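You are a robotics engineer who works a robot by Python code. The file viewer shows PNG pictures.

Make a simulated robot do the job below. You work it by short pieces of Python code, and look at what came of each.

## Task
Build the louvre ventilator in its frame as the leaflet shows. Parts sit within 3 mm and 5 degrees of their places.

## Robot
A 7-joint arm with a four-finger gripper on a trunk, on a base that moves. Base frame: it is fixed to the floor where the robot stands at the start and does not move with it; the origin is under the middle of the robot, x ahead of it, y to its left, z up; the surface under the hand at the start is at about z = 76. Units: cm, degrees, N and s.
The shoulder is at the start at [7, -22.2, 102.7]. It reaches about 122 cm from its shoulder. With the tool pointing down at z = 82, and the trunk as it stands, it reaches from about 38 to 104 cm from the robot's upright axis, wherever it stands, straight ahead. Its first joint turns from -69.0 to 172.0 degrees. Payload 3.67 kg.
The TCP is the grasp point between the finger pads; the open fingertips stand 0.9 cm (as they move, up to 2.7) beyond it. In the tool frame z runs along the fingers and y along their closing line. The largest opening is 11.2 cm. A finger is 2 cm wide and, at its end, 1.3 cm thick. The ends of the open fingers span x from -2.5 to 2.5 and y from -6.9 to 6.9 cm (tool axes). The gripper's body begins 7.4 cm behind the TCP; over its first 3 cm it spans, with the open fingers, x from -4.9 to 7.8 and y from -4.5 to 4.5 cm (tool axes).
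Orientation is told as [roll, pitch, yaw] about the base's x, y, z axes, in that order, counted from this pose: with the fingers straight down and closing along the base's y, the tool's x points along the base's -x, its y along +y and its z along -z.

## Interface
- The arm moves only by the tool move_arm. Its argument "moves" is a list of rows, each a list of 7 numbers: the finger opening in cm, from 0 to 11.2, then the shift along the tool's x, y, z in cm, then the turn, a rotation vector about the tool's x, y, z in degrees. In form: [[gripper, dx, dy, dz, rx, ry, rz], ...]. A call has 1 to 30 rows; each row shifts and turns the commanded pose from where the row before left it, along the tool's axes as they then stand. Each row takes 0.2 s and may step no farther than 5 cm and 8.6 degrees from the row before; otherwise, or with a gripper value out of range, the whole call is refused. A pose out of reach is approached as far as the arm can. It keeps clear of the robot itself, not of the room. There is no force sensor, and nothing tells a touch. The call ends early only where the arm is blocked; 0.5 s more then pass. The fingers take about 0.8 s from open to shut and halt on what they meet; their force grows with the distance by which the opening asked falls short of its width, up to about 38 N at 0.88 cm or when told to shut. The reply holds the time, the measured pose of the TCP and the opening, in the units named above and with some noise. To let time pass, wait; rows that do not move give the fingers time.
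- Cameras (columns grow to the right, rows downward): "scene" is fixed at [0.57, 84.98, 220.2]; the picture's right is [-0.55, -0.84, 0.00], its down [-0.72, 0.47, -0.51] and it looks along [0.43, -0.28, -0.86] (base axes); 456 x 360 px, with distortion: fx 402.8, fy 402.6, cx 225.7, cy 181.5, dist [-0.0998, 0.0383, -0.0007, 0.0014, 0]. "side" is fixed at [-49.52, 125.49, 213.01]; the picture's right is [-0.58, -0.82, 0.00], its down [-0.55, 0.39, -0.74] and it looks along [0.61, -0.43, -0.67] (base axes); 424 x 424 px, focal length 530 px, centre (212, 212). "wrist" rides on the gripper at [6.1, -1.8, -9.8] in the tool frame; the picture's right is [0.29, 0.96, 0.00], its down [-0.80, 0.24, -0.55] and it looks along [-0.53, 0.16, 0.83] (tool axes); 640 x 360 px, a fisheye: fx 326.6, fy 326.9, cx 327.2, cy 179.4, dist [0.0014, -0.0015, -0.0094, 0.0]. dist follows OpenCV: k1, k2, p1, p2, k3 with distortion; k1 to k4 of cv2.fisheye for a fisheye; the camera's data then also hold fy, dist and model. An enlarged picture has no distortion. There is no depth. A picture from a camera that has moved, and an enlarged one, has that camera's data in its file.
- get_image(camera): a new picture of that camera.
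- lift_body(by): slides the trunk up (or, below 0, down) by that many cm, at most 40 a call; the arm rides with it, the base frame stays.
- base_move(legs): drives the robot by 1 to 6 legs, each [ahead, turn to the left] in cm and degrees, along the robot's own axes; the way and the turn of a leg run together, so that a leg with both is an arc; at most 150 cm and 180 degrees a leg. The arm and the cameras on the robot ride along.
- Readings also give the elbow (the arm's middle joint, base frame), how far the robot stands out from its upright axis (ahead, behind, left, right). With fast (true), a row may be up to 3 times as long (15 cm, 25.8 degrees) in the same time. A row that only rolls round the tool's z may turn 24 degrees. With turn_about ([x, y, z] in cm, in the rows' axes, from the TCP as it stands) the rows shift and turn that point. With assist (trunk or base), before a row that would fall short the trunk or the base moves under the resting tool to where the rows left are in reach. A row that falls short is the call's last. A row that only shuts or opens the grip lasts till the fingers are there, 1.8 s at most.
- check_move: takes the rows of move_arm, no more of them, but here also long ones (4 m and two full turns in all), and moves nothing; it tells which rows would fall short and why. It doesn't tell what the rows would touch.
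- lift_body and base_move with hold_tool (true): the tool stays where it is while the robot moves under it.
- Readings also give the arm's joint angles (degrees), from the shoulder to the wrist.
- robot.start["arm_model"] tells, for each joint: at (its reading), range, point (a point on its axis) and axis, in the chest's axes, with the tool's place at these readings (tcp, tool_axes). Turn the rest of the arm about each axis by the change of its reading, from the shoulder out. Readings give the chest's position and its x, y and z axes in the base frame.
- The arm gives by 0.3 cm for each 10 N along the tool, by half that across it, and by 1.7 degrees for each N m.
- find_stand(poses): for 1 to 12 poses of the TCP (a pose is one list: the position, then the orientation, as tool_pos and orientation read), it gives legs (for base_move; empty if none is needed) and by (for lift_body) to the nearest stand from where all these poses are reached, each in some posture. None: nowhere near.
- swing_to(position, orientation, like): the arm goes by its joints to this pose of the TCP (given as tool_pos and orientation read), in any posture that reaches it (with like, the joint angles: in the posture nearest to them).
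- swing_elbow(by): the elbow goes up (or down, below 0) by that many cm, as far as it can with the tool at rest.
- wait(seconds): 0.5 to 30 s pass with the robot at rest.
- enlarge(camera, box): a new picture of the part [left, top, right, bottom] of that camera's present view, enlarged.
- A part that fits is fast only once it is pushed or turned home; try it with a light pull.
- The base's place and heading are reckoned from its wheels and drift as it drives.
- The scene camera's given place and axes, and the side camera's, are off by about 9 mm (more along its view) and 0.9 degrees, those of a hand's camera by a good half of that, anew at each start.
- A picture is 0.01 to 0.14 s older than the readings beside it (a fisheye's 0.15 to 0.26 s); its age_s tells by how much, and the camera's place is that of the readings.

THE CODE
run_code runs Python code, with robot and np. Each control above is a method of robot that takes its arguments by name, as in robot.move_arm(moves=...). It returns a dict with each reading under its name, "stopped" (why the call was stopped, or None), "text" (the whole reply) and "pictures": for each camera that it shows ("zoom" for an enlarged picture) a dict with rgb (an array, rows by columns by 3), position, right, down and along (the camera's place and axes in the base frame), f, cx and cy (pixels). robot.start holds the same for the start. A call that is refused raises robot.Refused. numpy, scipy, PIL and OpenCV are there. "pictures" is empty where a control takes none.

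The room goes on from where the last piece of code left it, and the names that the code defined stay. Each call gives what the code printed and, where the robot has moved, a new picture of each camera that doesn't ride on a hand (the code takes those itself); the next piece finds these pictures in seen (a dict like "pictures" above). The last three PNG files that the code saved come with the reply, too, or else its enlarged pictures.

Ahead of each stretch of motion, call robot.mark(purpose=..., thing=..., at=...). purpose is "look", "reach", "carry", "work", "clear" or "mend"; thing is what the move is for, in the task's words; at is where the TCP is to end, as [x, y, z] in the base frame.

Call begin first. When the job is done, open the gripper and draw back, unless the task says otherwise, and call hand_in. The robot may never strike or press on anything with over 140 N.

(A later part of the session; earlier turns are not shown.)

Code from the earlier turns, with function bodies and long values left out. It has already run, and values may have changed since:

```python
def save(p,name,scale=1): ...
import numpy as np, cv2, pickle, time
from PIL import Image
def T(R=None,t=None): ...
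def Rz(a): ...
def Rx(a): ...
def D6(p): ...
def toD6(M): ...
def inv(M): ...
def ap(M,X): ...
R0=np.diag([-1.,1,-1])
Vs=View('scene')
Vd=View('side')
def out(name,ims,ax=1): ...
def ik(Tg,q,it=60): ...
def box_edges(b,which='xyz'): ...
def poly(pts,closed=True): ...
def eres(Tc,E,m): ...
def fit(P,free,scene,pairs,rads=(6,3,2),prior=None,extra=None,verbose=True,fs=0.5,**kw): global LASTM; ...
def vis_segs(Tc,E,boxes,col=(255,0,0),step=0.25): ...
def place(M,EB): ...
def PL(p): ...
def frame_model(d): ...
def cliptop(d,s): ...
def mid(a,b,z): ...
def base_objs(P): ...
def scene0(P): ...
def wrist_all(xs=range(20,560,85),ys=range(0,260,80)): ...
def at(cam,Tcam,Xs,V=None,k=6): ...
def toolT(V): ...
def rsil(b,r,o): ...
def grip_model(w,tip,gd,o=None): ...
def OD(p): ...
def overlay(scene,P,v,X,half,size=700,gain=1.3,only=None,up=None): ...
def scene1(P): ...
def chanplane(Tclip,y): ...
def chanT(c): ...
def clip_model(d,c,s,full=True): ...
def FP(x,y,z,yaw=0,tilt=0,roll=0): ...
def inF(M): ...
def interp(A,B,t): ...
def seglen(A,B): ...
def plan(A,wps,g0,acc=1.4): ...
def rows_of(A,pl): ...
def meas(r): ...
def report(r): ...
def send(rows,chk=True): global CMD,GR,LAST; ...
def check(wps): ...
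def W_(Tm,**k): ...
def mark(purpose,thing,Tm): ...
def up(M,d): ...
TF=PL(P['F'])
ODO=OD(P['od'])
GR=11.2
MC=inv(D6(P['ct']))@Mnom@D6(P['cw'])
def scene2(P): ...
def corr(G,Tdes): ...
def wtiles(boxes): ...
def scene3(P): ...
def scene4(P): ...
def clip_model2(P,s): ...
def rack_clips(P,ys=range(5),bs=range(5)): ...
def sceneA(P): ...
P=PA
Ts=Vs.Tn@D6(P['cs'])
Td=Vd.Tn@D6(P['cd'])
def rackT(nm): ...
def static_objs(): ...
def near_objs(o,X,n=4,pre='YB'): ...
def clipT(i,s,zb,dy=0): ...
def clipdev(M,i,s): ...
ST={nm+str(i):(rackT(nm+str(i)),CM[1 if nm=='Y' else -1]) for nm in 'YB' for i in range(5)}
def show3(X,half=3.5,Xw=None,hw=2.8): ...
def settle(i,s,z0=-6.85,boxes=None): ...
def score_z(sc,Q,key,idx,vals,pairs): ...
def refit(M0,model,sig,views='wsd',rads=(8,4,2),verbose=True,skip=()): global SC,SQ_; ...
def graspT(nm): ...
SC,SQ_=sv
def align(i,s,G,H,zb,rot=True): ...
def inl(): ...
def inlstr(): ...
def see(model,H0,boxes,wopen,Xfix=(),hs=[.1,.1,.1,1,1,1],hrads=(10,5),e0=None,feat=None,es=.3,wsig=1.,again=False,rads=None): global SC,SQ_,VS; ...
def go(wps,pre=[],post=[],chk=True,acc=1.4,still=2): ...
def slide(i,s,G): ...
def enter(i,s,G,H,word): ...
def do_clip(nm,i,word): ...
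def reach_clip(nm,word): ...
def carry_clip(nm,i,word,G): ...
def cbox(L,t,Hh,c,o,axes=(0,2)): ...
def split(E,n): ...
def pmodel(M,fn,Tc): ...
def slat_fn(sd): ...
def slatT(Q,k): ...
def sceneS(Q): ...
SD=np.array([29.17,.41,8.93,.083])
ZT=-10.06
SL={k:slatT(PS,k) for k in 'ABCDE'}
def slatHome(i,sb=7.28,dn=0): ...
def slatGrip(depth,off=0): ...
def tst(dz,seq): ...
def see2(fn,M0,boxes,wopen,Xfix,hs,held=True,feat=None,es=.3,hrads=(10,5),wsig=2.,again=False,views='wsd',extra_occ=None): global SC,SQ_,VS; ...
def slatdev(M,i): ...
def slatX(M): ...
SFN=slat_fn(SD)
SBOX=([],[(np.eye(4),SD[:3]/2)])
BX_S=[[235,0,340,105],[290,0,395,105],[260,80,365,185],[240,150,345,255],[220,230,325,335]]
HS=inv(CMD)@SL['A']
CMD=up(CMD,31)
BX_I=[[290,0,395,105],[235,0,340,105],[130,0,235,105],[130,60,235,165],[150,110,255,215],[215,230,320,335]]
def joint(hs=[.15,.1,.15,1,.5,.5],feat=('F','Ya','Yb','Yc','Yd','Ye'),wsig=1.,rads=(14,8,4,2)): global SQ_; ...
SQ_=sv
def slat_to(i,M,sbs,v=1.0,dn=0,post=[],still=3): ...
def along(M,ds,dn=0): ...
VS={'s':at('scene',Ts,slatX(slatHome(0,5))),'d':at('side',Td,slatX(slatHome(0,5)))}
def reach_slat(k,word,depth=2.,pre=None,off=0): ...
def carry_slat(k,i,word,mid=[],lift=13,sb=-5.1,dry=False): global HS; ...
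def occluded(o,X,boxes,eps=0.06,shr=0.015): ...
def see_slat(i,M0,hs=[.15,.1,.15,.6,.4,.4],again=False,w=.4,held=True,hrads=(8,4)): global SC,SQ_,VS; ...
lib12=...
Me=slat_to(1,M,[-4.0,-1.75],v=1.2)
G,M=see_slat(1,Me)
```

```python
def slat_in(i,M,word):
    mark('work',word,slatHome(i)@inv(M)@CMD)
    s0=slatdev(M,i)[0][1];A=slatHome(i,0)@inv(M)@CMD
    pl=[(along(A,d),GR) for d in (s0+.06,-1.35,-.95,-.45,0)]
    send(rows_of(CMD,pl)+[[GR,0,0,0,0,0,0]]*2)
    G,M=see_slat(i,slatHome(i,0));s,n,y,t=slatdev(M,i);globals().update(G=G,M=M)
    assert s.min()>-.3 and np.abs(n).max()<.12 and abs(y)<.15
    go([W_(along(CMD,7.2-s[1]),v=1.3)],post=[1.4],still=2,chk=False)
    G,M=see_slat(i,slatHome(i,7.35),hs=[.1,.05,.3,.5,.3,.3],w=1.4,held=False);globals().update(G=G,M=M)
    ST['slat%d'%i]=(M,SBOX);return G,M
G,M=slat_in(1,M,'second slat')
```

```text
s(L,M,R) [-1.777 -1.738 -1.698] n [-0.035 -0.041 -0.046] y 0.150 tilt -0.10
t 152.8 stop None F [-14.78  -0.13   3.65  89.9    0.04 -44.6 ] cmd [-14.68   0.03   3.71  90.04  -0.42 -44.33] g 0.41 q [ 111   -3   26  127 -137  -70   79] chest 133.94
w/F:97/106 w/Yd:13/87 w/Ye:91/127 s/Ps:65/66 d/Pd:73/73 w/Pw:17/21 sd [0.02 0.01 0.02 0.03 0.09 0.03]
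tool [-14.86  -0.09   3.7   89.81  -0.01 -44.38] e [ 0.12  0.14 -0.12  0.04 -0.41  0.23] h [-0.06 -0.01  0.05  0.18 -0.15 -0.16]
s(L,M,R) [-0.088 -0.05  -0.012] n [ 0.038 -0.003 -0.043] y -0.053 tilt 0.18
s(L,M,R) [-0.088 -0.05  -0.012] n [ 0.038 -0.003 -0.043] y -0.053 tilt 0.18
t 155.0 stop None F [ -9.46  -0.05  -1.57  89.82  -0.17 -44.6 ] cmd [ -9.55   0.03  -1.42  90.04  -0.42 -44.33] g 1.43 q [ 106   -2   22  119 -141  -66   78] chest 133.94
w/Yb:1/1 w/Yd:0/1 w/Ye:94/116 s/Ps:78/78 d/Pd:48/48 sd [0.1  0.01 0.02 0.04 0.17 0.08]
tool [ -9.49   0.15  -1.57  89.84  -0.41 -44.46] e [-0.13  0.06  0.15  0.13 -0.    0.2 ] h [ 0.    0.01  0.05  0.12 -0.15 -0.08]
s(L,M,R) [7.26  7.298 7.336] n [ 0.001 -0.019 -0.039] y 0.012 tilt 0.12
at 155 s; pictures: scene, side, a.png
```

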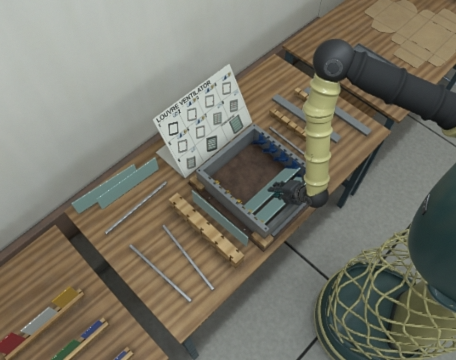

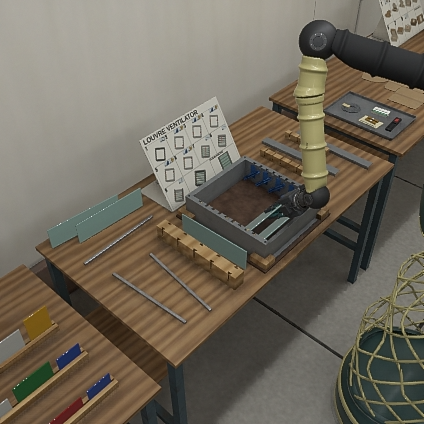

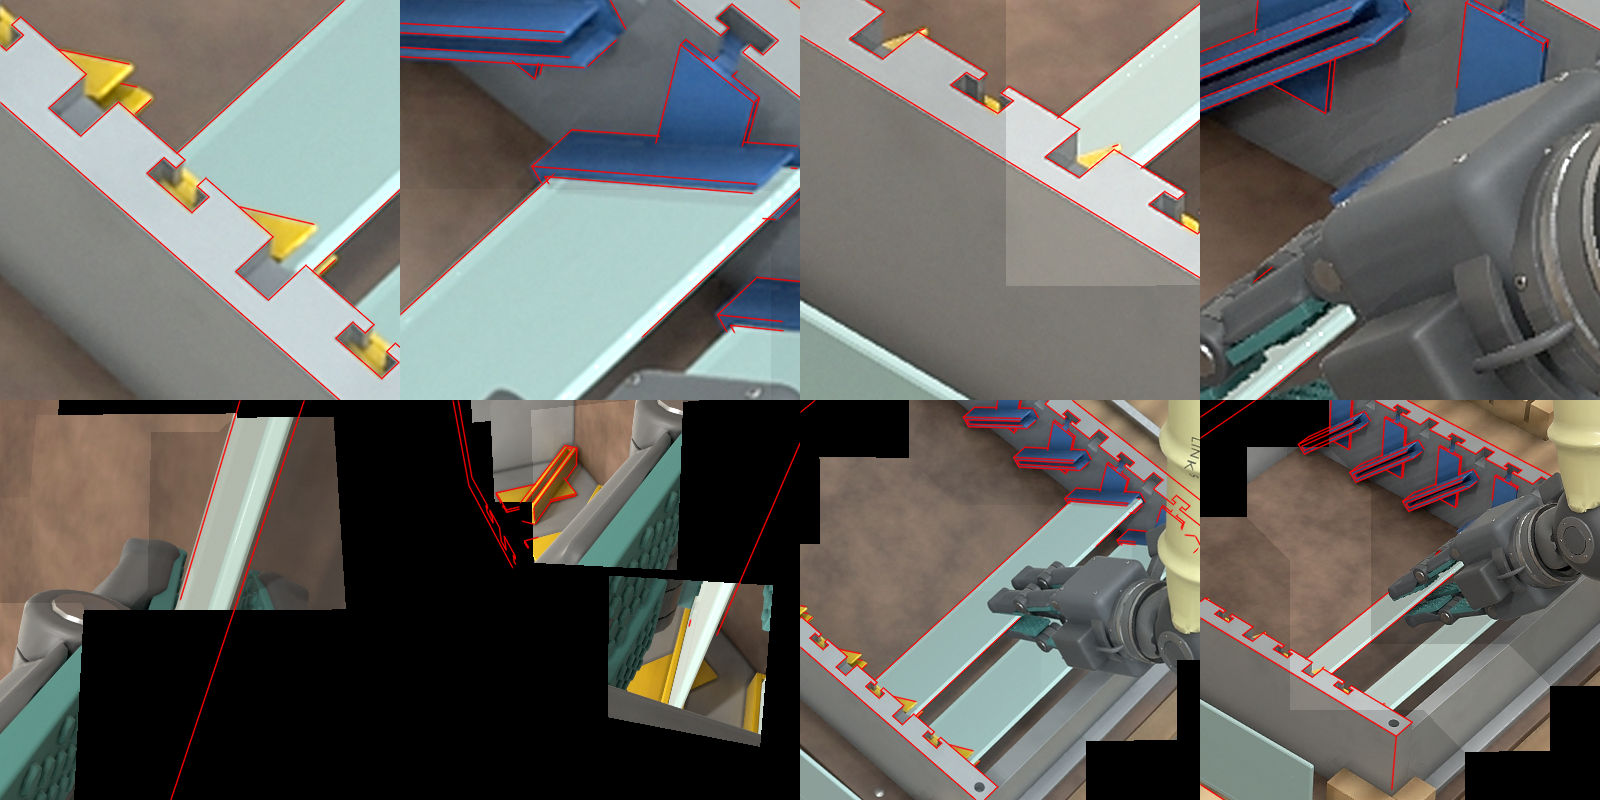

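```python
def retreat(): 
    A=along(CMD,-4.2);return [W_(A,r=1.2,v=2.2),W_(up(A,5),r=3,g=2.2)]
mark('clear','second slat',along(CMD,-4.2))
G,g=reach_slat('E','third slat',pre=retreat())
carry_slat('E',2,'third slat',dry=True)
```

```text
t 160.1 stop None F [-0.59 23.21 -0.59  1.85  0.4  -0.09] cmd [-0.8  23.32 -0.44  1.97  0.    0.  ] g 3.18 q [ 93   6  52  74 -75 -54  82] chest 134.6
w/S:63/63 e [-0.   -0.    0.05 -0.33  0.   -0.02]
[-0.8  23.32  0.32  1.97  0.    0.  ] [-15.38  22.91  -9.31] [13.77 23.91 -9.31]
[-0.8  23.32  2.47  1.97  0.    0.  ] [-15.38  22.91  -7.16] [13.77 23.91 -7.16]
[-0.8  23.32  5.46  1.97  0.    0.  ] [-15.38  22.91  -4.17] [13.77 23.91 -4.17]
[-0.8  23.32  8.47  1.97  0.    0.  ] [-15.38  22.91  -1.16] [13.77 23.91 -1.16]
[-0.9  23.12 11.45  2.7  -0.31 -0.32] [-15.42  22.46   1.74] [13.72 23.84  1.89]
[-1.55 21.81 12.45  7.39 -2.15 -2.44] [-15.61  19.66   2.29] [13.3  23.41  3.38]
[-2.38 20.15 12.33 13.47 -4.23 -5.36] [-15.65  16.13   1.69] [12.64 22.91  3.84]
[-3.25 18.41 12.21 19.95 -6.06 -8.63] [-15.47  12.52   1.19] [11.8  22.42  4.26]
[ -4.11  16.67  12.08  26.54  -7.5  -12.1 ] [-15.08   9.03   0.82] [10.79 21.95  4.63]
[ -4.98  14.94  11.95  33.22  -8.54 -15.73] [-14.5    5.67   0.6 ] [ 9.63 21.48  4.93]
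[ -5.84  13.2   11.83  39.98  -9.15 -19.46] [-13.76   2.48   0.52] [ 8.31 20.98  5.15]
[ -6.71  11.46  11.7   46.77  -9.32 -23.24] [-12.87  -0.53   0.58] [ 6.85 20.44  5.3 ]
[ -7.58   9.72  11.58  53.55  -9.04 -27.01] [-11.87  -3.33   0.77] [ 5.24 19.85  5.36]
[ -8.44   7.99  11.45  60.29  -8.33 -30.72] [-10.79  -5.9    1.1 ] [ 3.52 19.17  5.33]
[ -9.31   6.25  11.32  66.96  -7.2  -34.32] [-9.65 -8.24  1.56] [ 1.68 18.39  5.21]
[-10.17   4.51  11.2   73.52  -5.67 -37.74] [ -8.49 -10.33   2.13] [-0.25 17.5   5.01]
[-11.02   2.81  11.07  79.83  -3.8  -40.89] [ -7.36 -12.13   2.79] [-2.22 16.51  4.72]
[-11.62   1.61  10.99  84.22  -2.28 -42.99] [ -6.59 -13.26   3.31] [-3.65 15.74  4.47]
[-11.99   0.87  10.78  86.88  -1.27 -44.22] [ -6.13 -13.9    3.5 ] [-4.54 15.22  4.14]
[-12.31   0.22   9.69  89.23  -0.32 -45.26] [ -5.73 -14.42   2.77] [-5.34 14.75  2.94]
[-12.42   0.01   8.12  89.97  -0.01 -45.59] [ -5.6  -14.58   1.32] [-5.59 14.59  1.33]
[-12.42  -0.     7.37  90.    -0.   -45.6 ] [ -5.6  -14.58   0.57] [-5.6  14.59  0.57]
lowest over frame 0.5178981979553505
every row is in reach
at 160 s; pictures: scene, side, a.png
```

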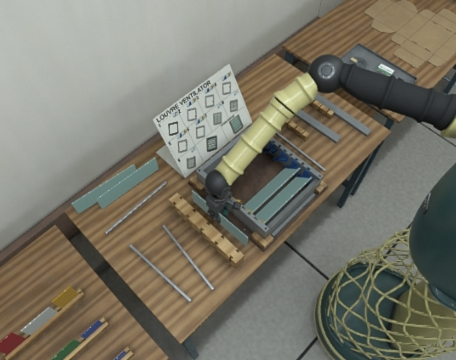

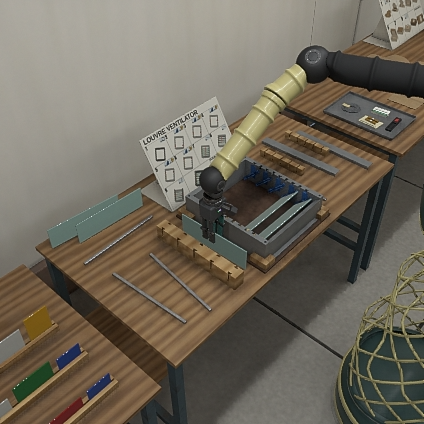

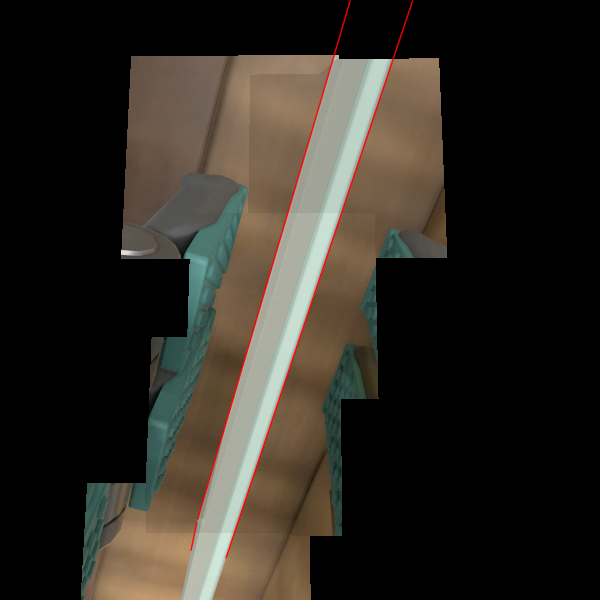

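```python
def carry_slat(k,i,word,mid=[],lift=15,sb=-5.1,dry=False,Mg=None):
    global HS
    HS=inv(CMD)@(SL[k] if Mg is None else Mg)@T(None,[0,0,.12])
    hov=slatHome(i,sb)@inv(HS)
    wps=[W_(up(CMD,lift),r=3.5,v=3)]+mid+[W_(up(hov,3.5),r=3.2,v=3.9),W_(hov,v=1.6)]
    lo=99
    for B,g in plan(CMD,wps,0):
        c=ap(inv(TF)@B@HS,[[x*SD[0]/2,0,-SD[2]/2] for x in np.linspace(-1,1,15)])
        m=(np.abs(c[:,0])<21)&(np.abs(c[:,1])<19)
        if m.any(): lo=min(lo,c[m,2].min())
        if dry: print(inF(B),c[0],c[-1])
    print('lowest over frame',lo);assert lo>.4
    if dry: print(check(wps));return
    mark('carry',word,hov);go(wps,pre=[0],still=3)
    return see_slat(i,CMD@HS,hs=[.3,.1,.3,.6,.4,.4])
BX_I=[[290,0,395,105],[235,0,340,105],[130,0,235,105],[130,60,235,165],[150,110,255,215],[215,230,320,335],[50,90,155,195],[400,60,505,165]]
G,M=carry_slat('E',2,'third slat')
```

```text
lowest over frame 0.5722034611053148
t 166.1 stop None F [-12.09  -0.14   7.15  89.61   0.18 -45.2 ] cmd [-12.32  -0.     7.3   90.    -0.   -45.  ] g 0.39 q [ 114    0   27  127 -137  -68   75] chest 134.6
w/F:68/79 w/Yb:0/20 w/Ye:80/99 s/Ps:36/38 d/Pd:81/81 w/Pw:21/21 sd [0.02 0.01 0.02 0.04 0.09 0.03]
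tool [-12.27  -0.02   7.18  89.73   0.03 -45.15] e [ 0.02  0.04  0.12  0.15 -0.03  0.27] h [-0.07 -0.   -0.17  0.11 -0.19 -0.32]
s(L,M,R) [-4.974 -4.925 -4.877] n [ 0.073 -0.008 -0.09 ] y -0.054 tilt 0.11
at 166 s; pictures: scene, side, a.png
```

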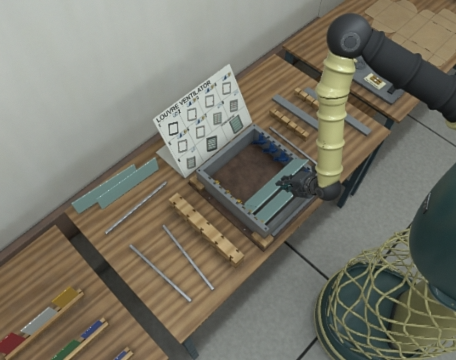

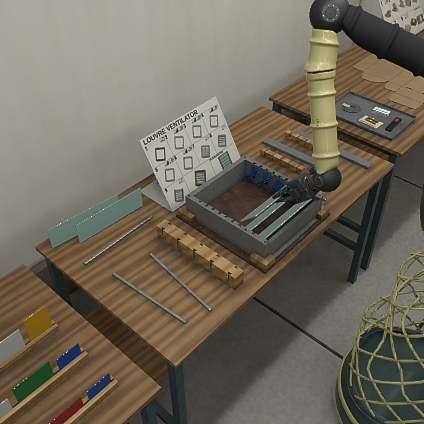

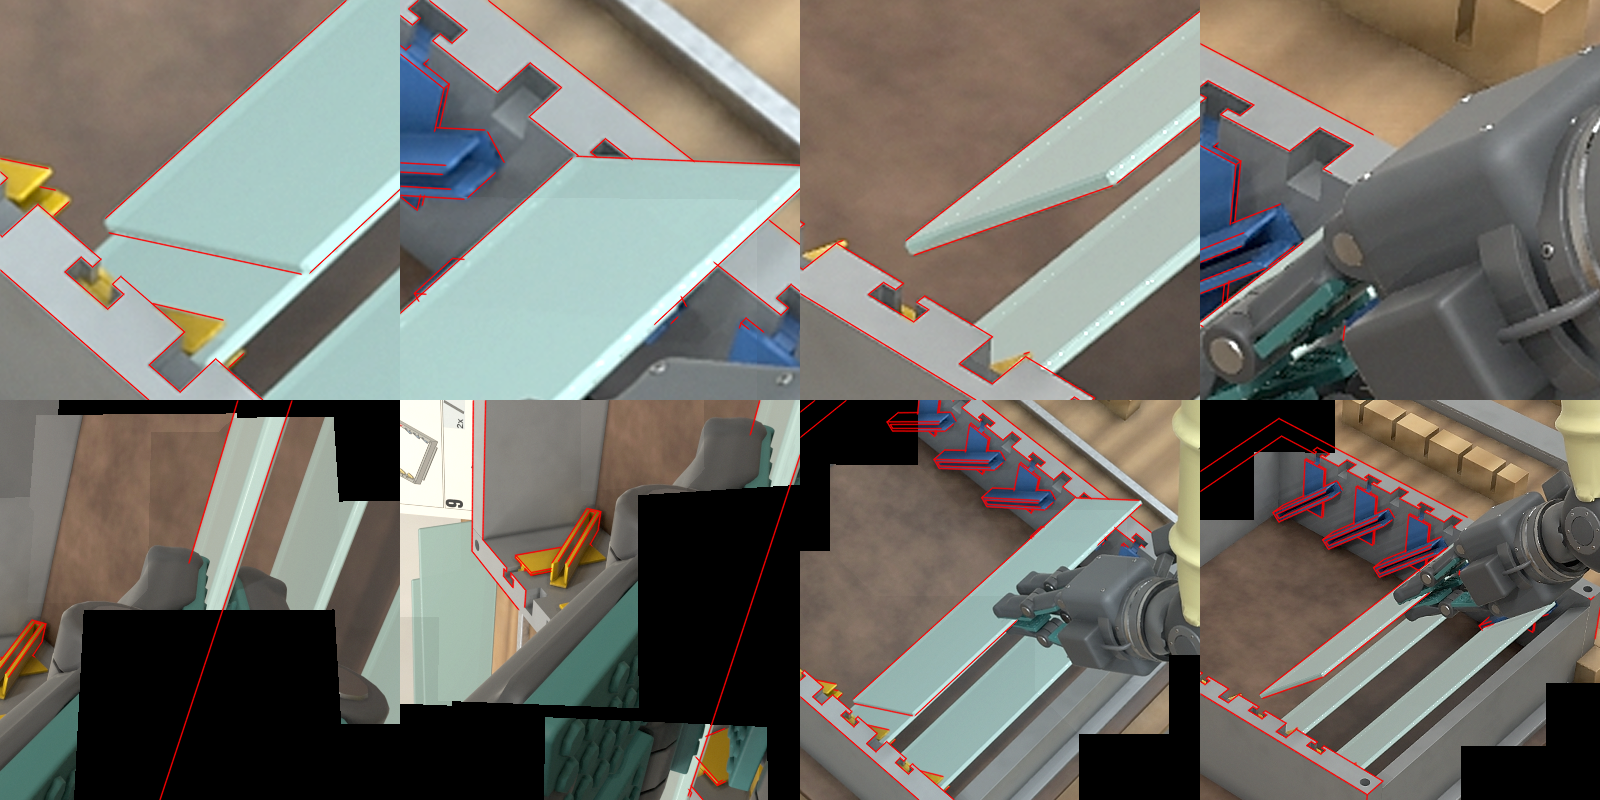

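```python
Me=slat_to(2,M,[-3.8,-1.75],v=1.2)
G,M=see_slat(2,Me);s,n,y,t=slatdev(M,2)
assert np.abs(n).max()<.2 and abs(y)<.22 and s.max()<-1.5
G,M=slat_in(2,M,'third slat')
```

```text
t 167.6 stop None F [-10.08  -0.18   4.98  90.39   0.11 -45.3 ] cmd [-10.09   0.09   5.04  90.32  -0.19 -45.11] g 0.39 q [ 112    0   25  124 -139  -67   75] chest 134.6
w/F:65/71 w/Yb:0/5 w/Ye:79/97 s/Ps:68/69 d/Pd:77/77 w/Pw:19/21 sd [0.02 0.01 0.02 0.04 0.09 0.03]
tool [-10.16   0.     4.97  90.32   0.14 -45.26] e [ 0.09  0.1   0.    0.14 -0.33 -0.  ] h [-0.01  0.09  0.16 -0.17 -0.36  0.29]
s(L,M,R) [-1.998 -1.907 -1.816] n [-0.149 -0.074  0.001] y 0.019 tilt -0.17
s(L,M,R) [-1.998 -1.907 -1.816] n [-0.149 -0.074  0.001] y 0.019 tilt -0.17
s(L,M,R) [-1.998 -1.907 -1.816] n [-0.149 -0.074  0.001] y 0.019 tilt -0.17
t 169.1 stop None F [ -8.69  -0.11   3.74  90.04  -0.25 -45.  ] cmd [ -8.67   0.13   3.77  90.03  -0.55 -44.94] g 0.39 q [ 111    1   24  122 -139  -66   74] chest 134.6
w/F:58/70 w/Yb:0/1 w/Yc:0/2 w/Ye:67/82 s/Ps:65/66 d/Pd:72/72 w/Pw:21/21 sd [0.02 0.01 0.02 0.04 0.1  0.03]
tool [ -8.74  -0.01   3.73  89.98  -0.2  -45.  ] e [ 0.13  0.08 -0.02  0.06 -0.35  0.05] h [-0.02 -0.01  0.04  0.09  0.07 -0.04]
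s(L,M,R) [-0.027 -0.045 -0.062] n [ 0.016  0.007 -0.003] y -0.029 tilt 0.09
s(L,M,R) [-0.027 -0.045 -0.062] n [ 0.016  0.007 -0.003] y -0.029 tilt 0.09
t 171.4 stop None F [ -3.36  -0.05  -1.36  90.04  -0.25 -45.  ] cmd [ -3.54   0.13  -1.36  90.03  -0.55 -44.94] g 1.43 q [ 106    2   21  113 -142  -62   72] chest 134.6
w/F:41/45 w/Yc:1/1 w/Ye:7/10 s/Ps:77/77 d/Pd:47/47 sd [0.1  0.01 0.03 0.04 0.18 0.08]
tool [ -3.52   0.07  -1.38  89.92  -0.37 -44.91] e [ 0.06  0.    0.03 -0.03 -0.18  0.11] h [ 0.    0.04  0.07  0.13 -0.22 -0.03]
s(L,M,R) [7.228 7.284 7.34 ] n [-0.043 -0.051 -0.058] y 0.017 tilt 0.13
at 171 s; pictures: scene, side, a.png
```

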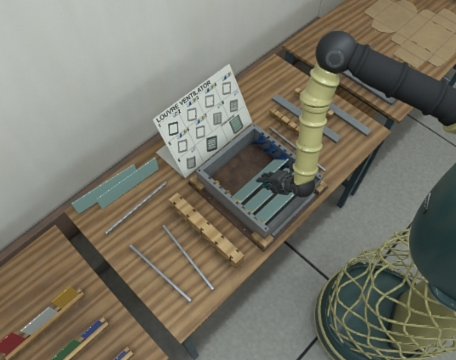

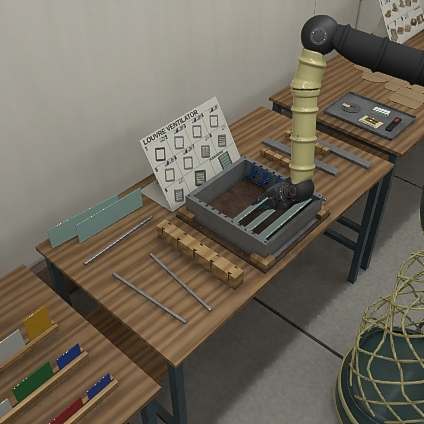

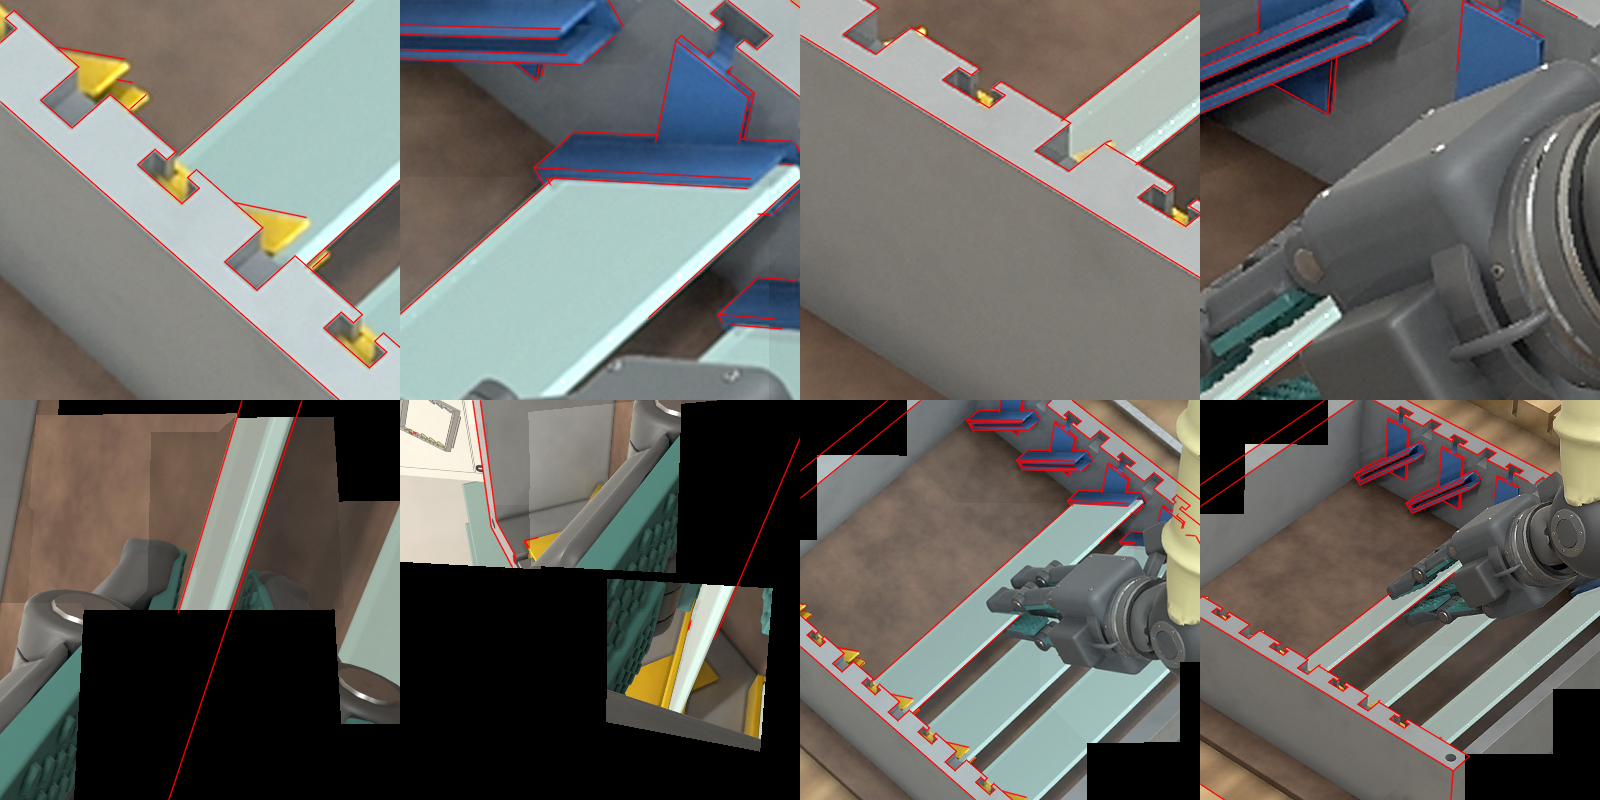

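```python
Gs=slatGrip(2)
pb={'D':SL['D']@Gs,'C':SL['C']@Gs,'Cup':up(SL['C']@Gs,13),'i3p':slatHome(3,-5.1)@Gs,'i3':slatHome(3)@Gs,'i4p':slatHome(4,-5.1)@Gs,'rod1':FP(27.5,42,-7,91),'rod3':FP(0,53,-7),'rod2':FP(-2,42,-7),'rod4':FP(0,-26,-7),'rodp':FP(-9.3,0,2,90),'capL':FP(0,15,3),'capR':FP(0,-15,3,180),'cap1':FP(8.7,-42,-7),'cap2':FP(1,-56,-7)}
qn=np.array([100,20,30,90,-70,-55,30.])
def scan(ps,stands,zs):
  for (bx,by,h) in stands:
    Tb=TF@T(Rz(h),[bx,by,-86.08]); print('stand',bx,by,h,'shoulder',ap(inv(TF)@Tb,[7,-22.2,0])[:2])
    for zc_ in zs:
        Tch=Tb@T(None,[0,0,zc_]); s=''
        for n,Pp in ps.items():
            q,e,m=ik(inv(Tch)@Pp,qn,50); s+=' %s:%s'%(n,'%d'%m if e<0.3 else 'X%.0f'%e)
        print(zc_,s)
scan(pb,[(-70,35,40),(-72,28,60),(-70,24,75),(-66,42,20),(-60,44,5),(-68,32,50)],(125,134))
out('a.png',[np.array(Image.fromarray(robot.get_image(camera=c)['pictures'][c]['rgb']).resize((760,700))) for c in('scene','side')])
```

```text
stand -70 35 40 shoulder [-50.37  22.49]
125  D:55 C:40 Cup:43 i3p:X32 i3:X26 i4p:X28 rod1:64 rod3:34 rod2:25 rod4:23 rodp:14 capL:18 capR:35 cap1:40 cap2:36
134  D:52 C:30 Cup:42 i3p:X29 i3:X23 i4p:X27 rod1:66 rod3:40 rod2:31 rod4:56 rodp:12 capL:23 capR:39 cap1:43 cap2:4
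stand -72 28 60 shoulder [-49.27  22.96]
125  D:52 C:44 Cup:44 i3p:X33 i3:X28 i4p:X33 rod1:52 rod3:32 rod2:23 rod4:49 rodp:13 capL:6 capR:34 cap1:50 cap2:37
134  D:55 C:36 Cup:46 i3p:X14 i3:X25 i4p:X30 rod1:68 rod3:38 rod2:29 rod4:49 rodp:X12 capL:21 capR:38 cap1:37 cap2:22
stand -70 24 75 shoulder [-46.74  25.02]
125  D:29 C:43 Cup:24 i3p:X18 i3:X22 i4p:X28 rod1:29 rod3:28 rod2:19 rod4:44 rodp:11 capL:15 capR:33 cap1:47 cap2:28
134  D:35 C:47 Cup:36 i3p:X12 i3:X11 i4p:X15 rod1:38 rod3:34 rod2:26 rod4:36 rodp:X27 capL:X8 capR:33 cap1:41 cap2:18
stand -66 42 20 shoulder [-51.83  23.53]
125  D:53 C:35 Cup:41 i3p:X26 i3:X17 i4p:X20 rod1:55 rod3:35 rod2:26 rod4:26 rodp:16 capL:21 capR:0 cap1:9 cap2:X3
134  D:48 C:23 Cup:38 i3p:X25 i3:X16 i4p:X20 rod1:52 rod3:36 rod2:32 rod4:35 rodp:20 capL:25 capR:5 cap1:X9 cap2:X20
stand -60 44 5 shoulder [-51.09  22.49]
125  D:39 C:28 Cup:30 i3p:X15 i3:X1 i4p:X3 rod1:41 rod3:30 rod2:26 rod4:30 rodp:14 capL:19 capR:11 cap1:55 cap2:34
134  D:37 C:24 Cup:29 i3p:X15 i3:X8 i4p:X4 rod1:38 rod3:29 rod2:32 rod4:52 rodp:19 capL:24 capR:15 cap1:47 cap2:17
stand -68 32 50 shoulder [-46.49  23.09]
125  D:56 C:52 Cup:46 i3p:X35 i3:X29 i4p:X33 rod1:57 rod3:29 rod2:20 rod4:46 rodp:X1 capL:12 capR:31 cap1:54 cap2:42
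134  D:62 C:46 Cup:52 i3p:X12 i3:X27 i4p:X29 rod1:67 rod3:35 rod2:26 rod4:52 rodp:X4 capL:18 capR:35 cap1:41 cap2:31
at 171 s; pictures: a.png
```

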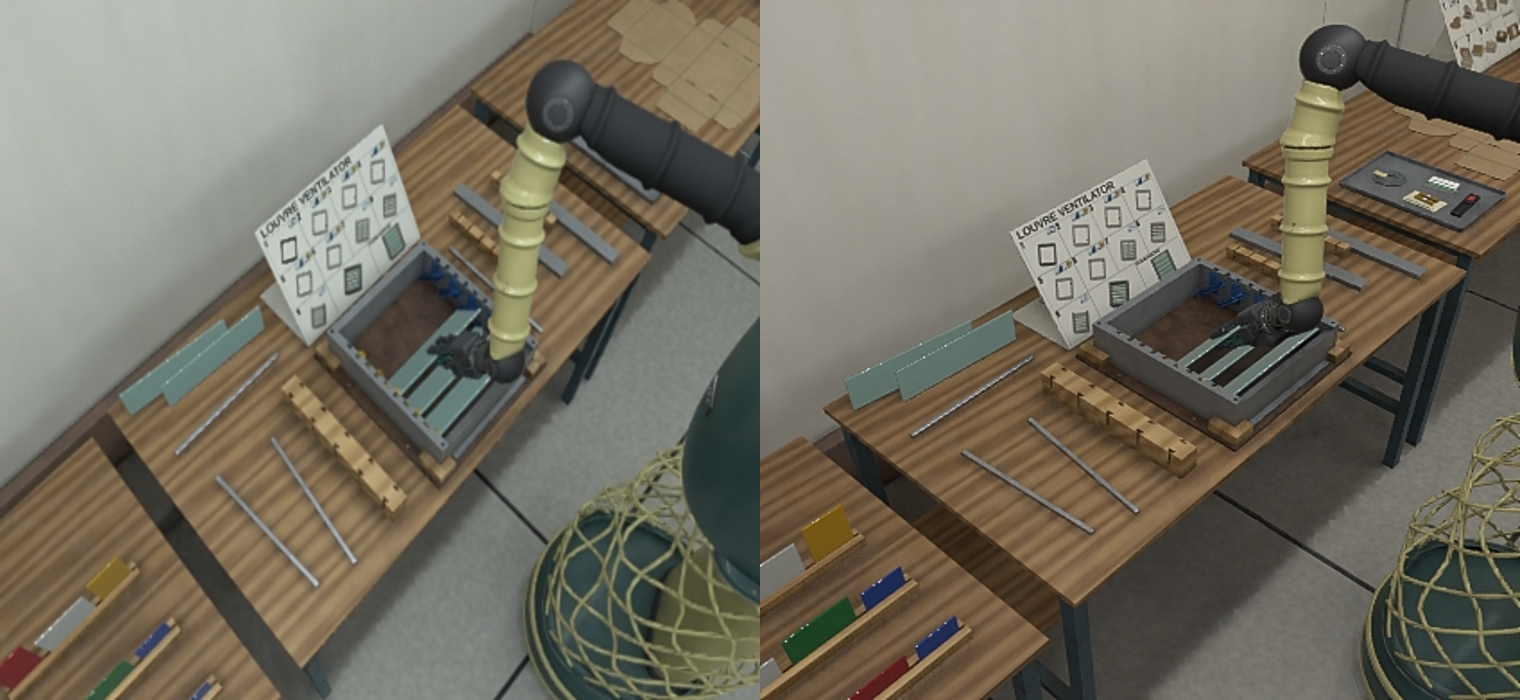

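```python
r=LAST;TbNow=ODO@T(Rz(r['robot x, y, heading'][2]),r['robot x, y, heading'][:2]+[0])
Rt=[along(CMD,-4.2),up(along(CMD,-4.2),7)]
def hyp(st,seq,dz=0,pre=Rt):
    Tb=TF@T(Rz(st[2]),[st[0],st[1],-86.08+dz]);K=TbNow@inv(Tb)
    try: t=check([W_(p) for p in pre]+[W_(K@p) for p in seq])
    except robot.Refused as e: t='refused '+str(e)
    return t.split('; another')[0].split('; with')[0]
gD=SL['D']@Gs;gC=SL['C']@Gs;h3=slatHome(3,-5.1)@Gs;h4=slatHome(4,-5.1)@Gs
for st in [(-70,35,40),(-72,28,60),(-68,32,50),(-66,42,20),(-60,44,5),(-72,32,45),(-73,25,65)]:
    print(st,hyp(st,[up(gD,7),gD,up(gD,15),up(h3,3.5),h3,slatHome(3)@Gs,up(h3,2),up(gC,7),gC,up(gC,15),up(h4,3.5),h4,slatHome(4)@Gs]))
Image.new('RGB',(8,8)).save('a.png')
```

```text
(-70, 35, 40) every row is in reach
(-72, 28, 60) every row is in reach
(-68, 32, 50) would fall short: row 6, 7, 8, 9 (row 6: joint 2, 5 at its end (1 is at the shoulder); short by 2.7 cm and 3.0 degrees
(-66, 42, 20) every row is in reach
(-60, 44, 5) every row is in reach
(-72, 32, 45) every row is in reach
(-73, 25, 65) every row is in reach
at 171 s; pictures: scene, side, a.png
```

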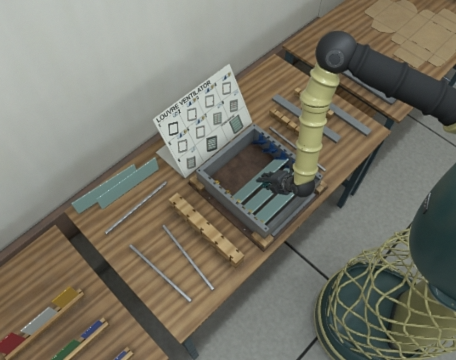

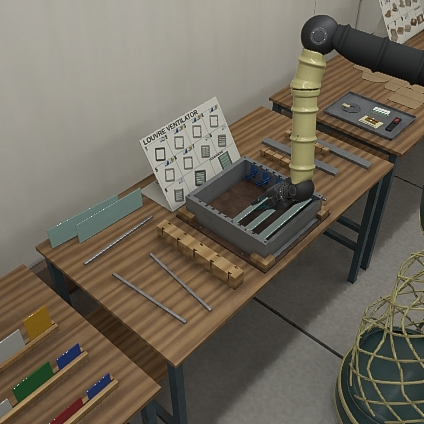

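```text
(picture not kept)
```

```python
seqS=[up(gD,7),gD,up(gD,15),up(h3,3.5),h3,slatHome(3)@Gs,up(h3,2),up(gC,7),gC,up(gC,15),up(h4,3.5),h4,slatHome(4)@Gs]
seqR=[FP(27.5,42,2,91),FP(27.5,42,-7.2,91),FP(20,40,6,91),FP(9.3,0,2,90),FP(0,53,-7.2,0),FP(-9.3,0,2,90),FP(0,-26,-7.2,0),FP(-9.3,0,6,90)]
seqC=[FP(0,0,8,90),FP(8.7,-42,-7.2,0),FP(0,15.3,3,0),FP(0,-20,8,90),FP(1,-56,-7.2,180),FP(0,-15.3,3,0)]
seqC2=[FP(0,0,8,90),FP(1,-56,-7.2,0),FP(0,15.3,3,0),FP(8.7,-42,-7.2,0),FP(4,-30,8,90),FP(0,-15.3,3,180)]
for st in [(-70,36,35),(-66,42,20),(-72,32,45),(-73,26,62)]:
    print(st)
    for d in [(2,2,3),(-2,-2,-3),(2,-2,3),(-2,2,-3)]: print('   ',d,hyp(np.add(st,d),seqS)[:130])
    for nm,sq in(('R',seqR),('C',seqC),('C2',seqC2)): print('  ',nm,hyp(st,sq)[:160])
Image.new('RGB',(8,8)).save('a.png')
```

```text
(-70, 36, 35)
    (2, 2, 3) every row is in reach
    (-2, -2, -3) would fall short: row 10, 11, 12 (row 10: the arm is stretched; short by 0.8 cm and 1.0 degrees
    (2, -2, 3) every row is in reach
    (-2, 2, -3) would fall short: row 11 (row 11: the arm is stretched; short by 5.6 cm and 0.0 degrees
   R every row is in reach
   C every row is in reach
   C2 every row is in reach
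(-66, 42, 20)
    (2, 2, 3) every row is in reach
    (-2, -2, -3) would fall short: row 10, 11, 12 (row 10: the arm is stretched; short by 0.7 cm and 0.0 degrees
    (2, -2, 3) every row is in reach
    (-2, 2, -3) would fall short: row 11, 12 (row 11: joint 4 at its end (1 is at the shoulder); short by 5.6 cm and 0.0 degrees
   R every row is in reach
   C would fall short: row 7 (row 7: the arm is stretched; short by 1.7 cm and 4.0 degrees
   C2 would fall short: row 4 (row 4: the arm is stretched; short by 1.3 cm and 2.0 degrees
(-72, 32, 45)
    (2, 2, 3) would fall short: row 6, 7, 8, 9 (row 6: joint 2, 5 at its end (1 is at the shoulder); short by 0.9 cm and 1.0 degrees
    (-2, -2, -3) would fall short: row 10, 11, 12 (row 10: the arm is stretched; short by 0.6 cm and 0.0 degrees
    (2, -2, 3) would fall short: row 6, 7, 8, 9 (row 6: joint 2, 5 at its end (1 is at the shoulder); short by 0.5 cm and 1.0 degrees
    (-2, 2, -3) would fall short: row 11 (row 11: the arm is stretched; short by 4.3 cm and 0.0 degrees
   R every row is in reach
   C every row is in reach
   C2 every row is in reach
(-73, 26, 62)
    (2, 2, 3) every row is in reach
    (-2, -2, -3) would fall short: row 11 (row 11: the arm is stretched; short by 3.3 cm and 0.0 degrees
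    (2, -2, 3) every row is in reach
    (-2, 2, -3) every row is in reach
   R every row is in reach
   C would fall short: row 3, 4, 5 (row 3: joint 4 at its end (1 is at the shoulder); short by 56.7 cm and 39.0 degrees
   C2 would fall short: row 3, 4, 5 (row 3: joint 4 at its end (1 is at the shoulder); short by 56.7 cm and 39.0 degrees
at 171 s; pictures: scene, side, a.png
```

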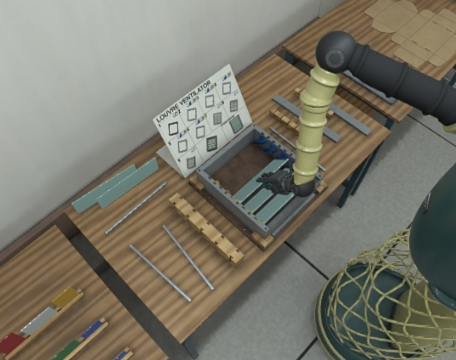

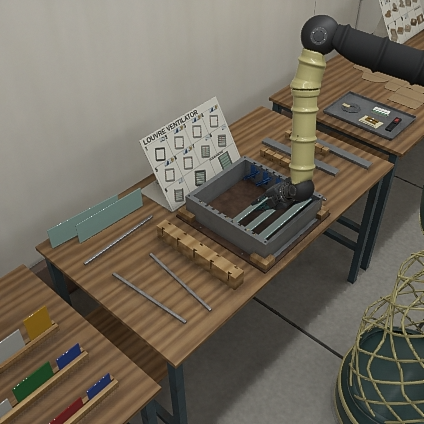

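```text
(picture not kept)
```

```python
A=along(CMD,-4.2);Tt=FP(-3,3,13,90)
print(hyp((-68.3,36,35),seqS,pre=[A,up(A,4),Tt]))
mark('clear','third slat',Tt)
go([W_(A,r=1.2,v=2.2),W_(up(A,4),r=2,g=2.2),W_(Tt,g=3.2)],still=0)
b=toD6(inv(TF)@TbNow);dx,dy=-68.3-b[0],36-b[1];th=np.degrees(np.arctan2(dy,dx));legs=[[0,th-b[5]],[np.hypot(dx,dy),0],[0,35-th]];print(legs)
Crel=inv(TbNow)@CMD
mark('reach','fourth slat',TF@T(Rz(35),[-68.3,36,-86.08])@Crel)
r=robot.base_move(legs=[[float(a),float(c)] for a,c in legs]);print(r['text']);LAST=r
TbO=T(Rz(r['robot x, y, heading'][2]),r['robot x, y, heading'][:2]+[0]);CMD=ODO@TbO@Crel;report(r);print(toD6(inv(TF)@ODO@TbO))
w=robot.get_image(camera='wrist')['pictures']['wrist']; save(w,'b.png',1.5)
```

```text
every row is in reach
t 174.3 stop None F [-2.93  2.84 12.76 90.15  0.3   0.  ] cmd [-3.  3. 13. 90.  0.  0.] g 3.18 q [120  18  33 105 -65 -42  -8] chest 133.86
[[0, np.float64(64.10386123218566)], [np.float64(50.93391864863559), 0], [0, np.float64(-50.455801216188306)]]
t: 182.7
tool_pos: [41.47, 95.21, 98.99]
orientation: [0.0, -0.3, 116.8]
gripper_width: 3.18
joint angles: [119.7, 18.1, 33.1, 105.4, -64.9, -41.5, -7.7]
elbow: [49.57, 62.81, 156.03]
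trunk travel left (down, up): [-78.6, 5.4]
robot x, y, heading: [-12.64, 48.29, 48.3]
stands out: [77.5, 28.0, 30.0, 45.2]
chest position: [-12.61, 48.37, 133.82]
chest axes: [[0.6683, 0.7438, -0.0004], [-0.7438, 0.6683, 0.0], [0.0002, 0.0003, 1.0]]
t 182.7 stop None F [ -6.79  68.96  12.91 103.85   0.29   0.07] cmd [ -7.06  69.37  13.   104.    -0.     0.  ] g 3.18 q [120  18  33 105 -65 -42  -8] chest 133.82
[-70.03  35.36 -86.08   0.     0.    35.35]
at 183 s; pictures: scene, side, b.png
```

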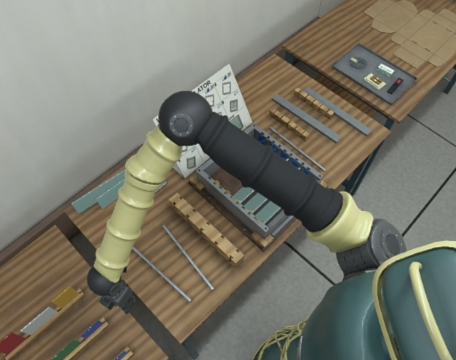

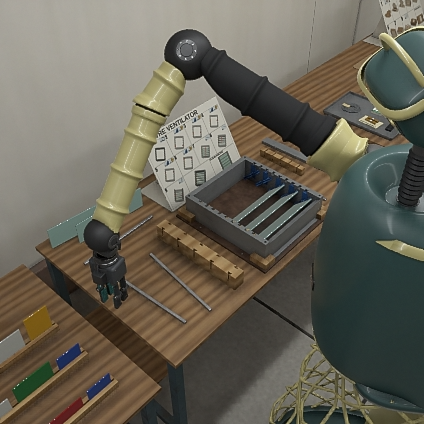

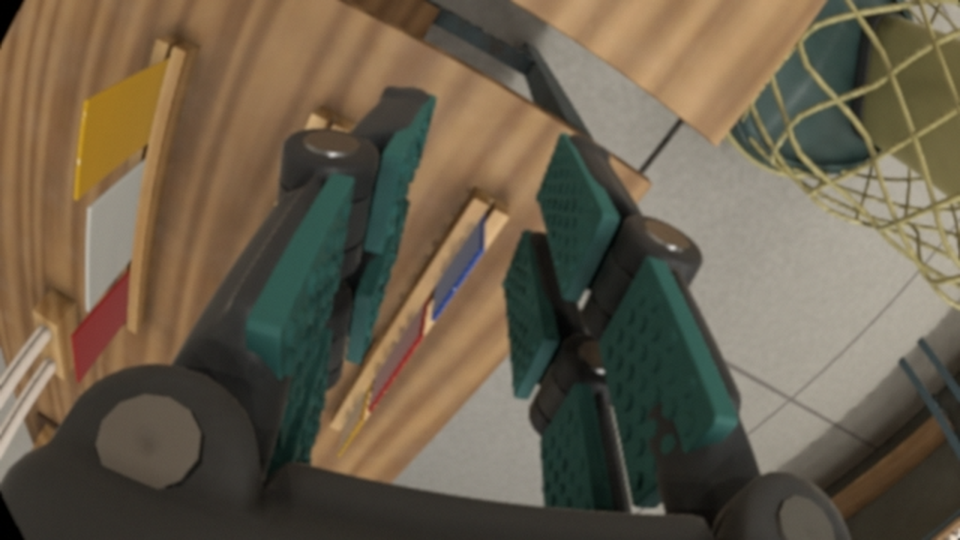

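```python
def tab_model(t):
    x0,x1,y0,y1=t;z=ZT
    return split([np.array(e,float) for e in [[(x0,20,z),(x0,y1,z)],[(x0,y1,z),(x1,y1,z)]]],4),[]
def scT(Q): return {'s':(Vs,Ts),'d':(Vd,Td)},{'T':place(TF,tab_model(Q['tab']))}
Qt=fit(dict(tab=[-24.,47.3,-64.9,64.8]),dict(tab=[.5,0,0,.5]),scT,[('s','T'),('d','T')],rads=(8,4,2));print(inlstr())
Vn=wtiles([[300,0,405,105],[380,0,485,105],[450,0,555,105],[220,0,325,105],[420,60,525,165]])
Xg=CMD[:3,3];Vsn=at('scene',Ts,[Xg]);Vdn=at('side',Td,[Xg])
Cn=CMD.copy();TABM=tab_model(Qt['tab'])
def about(p,c): return T(None,c)@T(Rz(p[2]),[p[0],p[1],p[3]])@T(None,-np.asarray(c))
def scN(Q):
    G=about(Q['o'],Cn[:3,3])@Cn;cams={'w':(Vn,G@MC),'s':(Vsn,Ts),'d':(Vdn,Td)};o={'T':place(TF,TABM)}
    for v in cams:o['G%s@%s'%(v,v)]=place(G,grip_model(3.2,2.7,P['gd'],ap(inv(G),cams[v][1][:3,3])))
    return cams,o
Q=dict(o=np.zeros(4))
out('a.png',[overlay(scN,Q,'w',ap(TF,[-20,63,ZT]),12,520),overlay(scN,Q,'s',Xg,7,520),overlay(scN,Q,'d',Xg,7,520)])
```

```text
s/T:98:0.55 d/T:95:0.33
   tab [-24.024  47.3   -64.9    65.001] +- [0.004 0.003]
s/T:90/98 d/T:94/95
at 183 s; pictures: a.png
```

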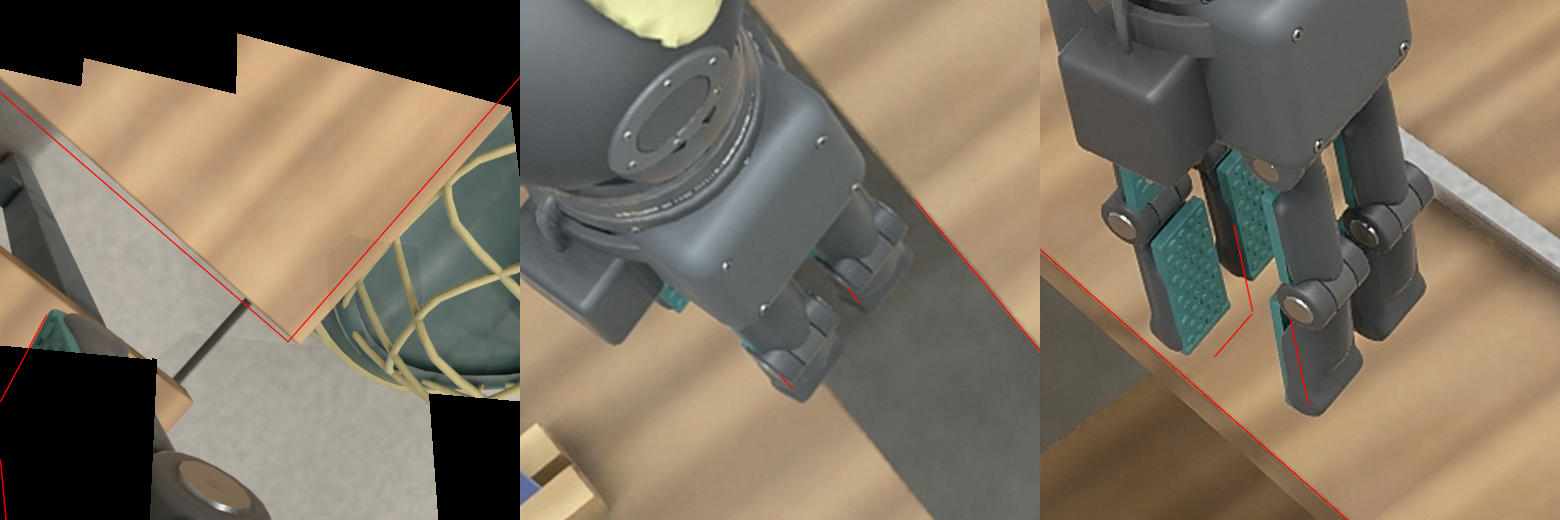

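```python
Q=fit(dict(o=np.zeros(4)),dict(o=[2,2,1,.01]),scN,[('w','T',1)],rads=(50,25,10,4));print(inlstr())
Q=fit(Q,dict(o=[1,1,1,.2]),scN,[('w','T',1),('d','Gd@d',.5)],rads=(6,4,2),spacing=6);print(inlstr())
out('a.png',[overlay(scN,Q,'w',ap(TF,[-20,63,ZT]),12,520),overlay(scN,Q,'s',Xg,7,520),overlay(scN,Q,'d',Xg,7,520)])
K=about(Q['o']*[1,1,1,0],Cn[:3,3]);ODO0=ODO.copy();ODO=K@ODO;CMD=K@CMD
print(toD6(inv(TF)@ODO@TbO),inF(CMD))
print(check([W_(p) for p in seqS]))
```

```text
w/T:34:0.55
   o [ 0.466  0.53   0.78  -0.   ] +- [0.014 0.006 0.045 0.01 ]
w/T:24/34
w/T:32:0.53 d/Gd:16:0.69
   o [ 0.488  0.495  0.611 -0.017] +- [0.011 0.007 0.049 0.015]
w/T:24/34 d/Gd@d:10/18
[-69.09  35.06 -86.08   0.     0.    35.96] [ -6.48  69.75  13.   104.61  -0.     0.  ]
every row is in reach
at 183 s; pictures: scene, side, a.png
```

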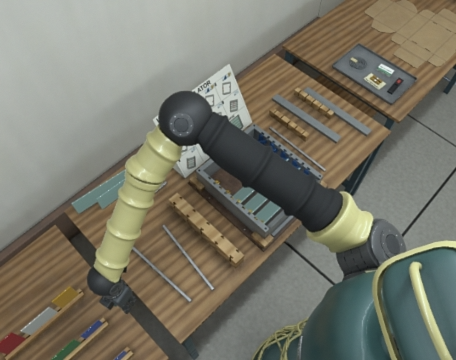

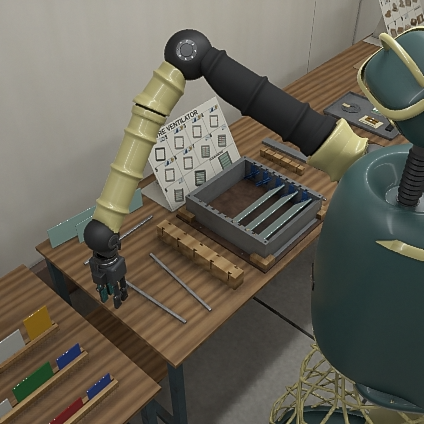

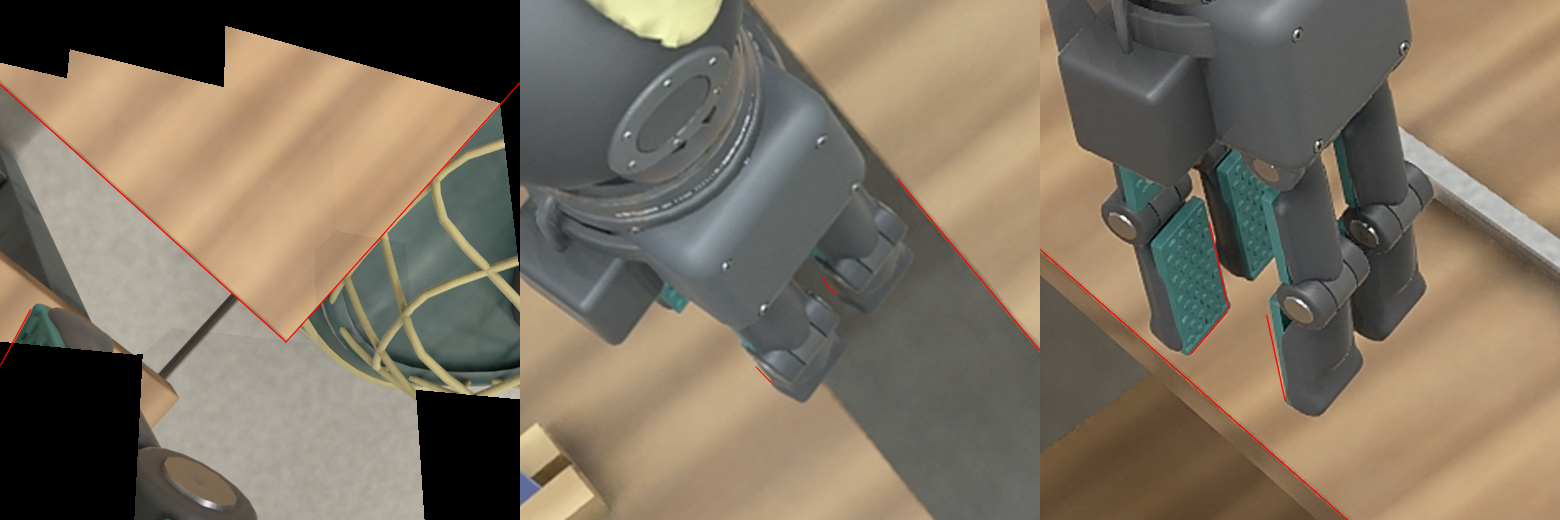

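```python
mark('reach','fourth slat',gC)
print(check([W_(p) for p in [up(gC,7),gC,up(gC,12.5),FP(18,42,12.5,86,5),up(h3,3.5),h3,slatHome(3)@Gs,up(h3,2),FP(15,25,8,88),up(gD,7),gD,up(gD,12.5),FP(17,37,12.5,88,5),up(h4,3.5),h4,slatHome(4)@Gs]]))
go([W_(up(gC,7.5),r=3.5,g=2.4),W_(up(gC,3.6),v=1.8)],still=3)
def see_standing(ks,wop,boxes=BX_S,es=[.3,.4,.15,.2,.2,.4]):
    V=wtiles(boxes);C=CMD.copy();gm=grip_model(wop-.1,2.75,P['gd'])
    def sc(Q):
        G=C@D6(Q['e']);return {'w':(V,G@MC)},{'G':place(G,gm),**{k:pmodel(SL[k],SFN,G@MC) for k in ks}}
    best=None
    for y0 in(0,-.3,.3):
        Q=fit(dict(e=np.array([0,y0,0,0,0,0.])),dict(e=es),sc,[('w',k,1) for k in ks],rads=(30,14,6,3),verbose=False,spacing=7,prior=dict(e=np.zeros(6)))
        if best is None or inl()>best[0]: best=(inl(),Q,inlstr())
    Q=best[1];print(best[2],'e',Q['e']);G=C@D6(Q['e']);print(inF(G))
    out('a.png',[overlay(sc,Q,'w',ap(C,[0,0,4]),9,800)]);return G
G=see_standing('CD',2.4,BX_S+[[380,0,485,105],[400,90,505,195]])
```

```text
every row is in reach
t 187.0 stop None F [41.36 46.32  2.83 82.77  0.43  0.25] cmd [40.83 46.79  3.16 82.81  0.    0.  ] g 2.44 q [ 90  31  39  36 -44 -63 -55] chest 133.22
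w/C:77/77 w/D:3/28 e [ 0.01 -0.01  0.2  -0.32 -0.13  0.89]
[40.84 46.77  2.96 81.92  0.17  0.3 ]
at 187 s; pictures: scene, side, a.png
```

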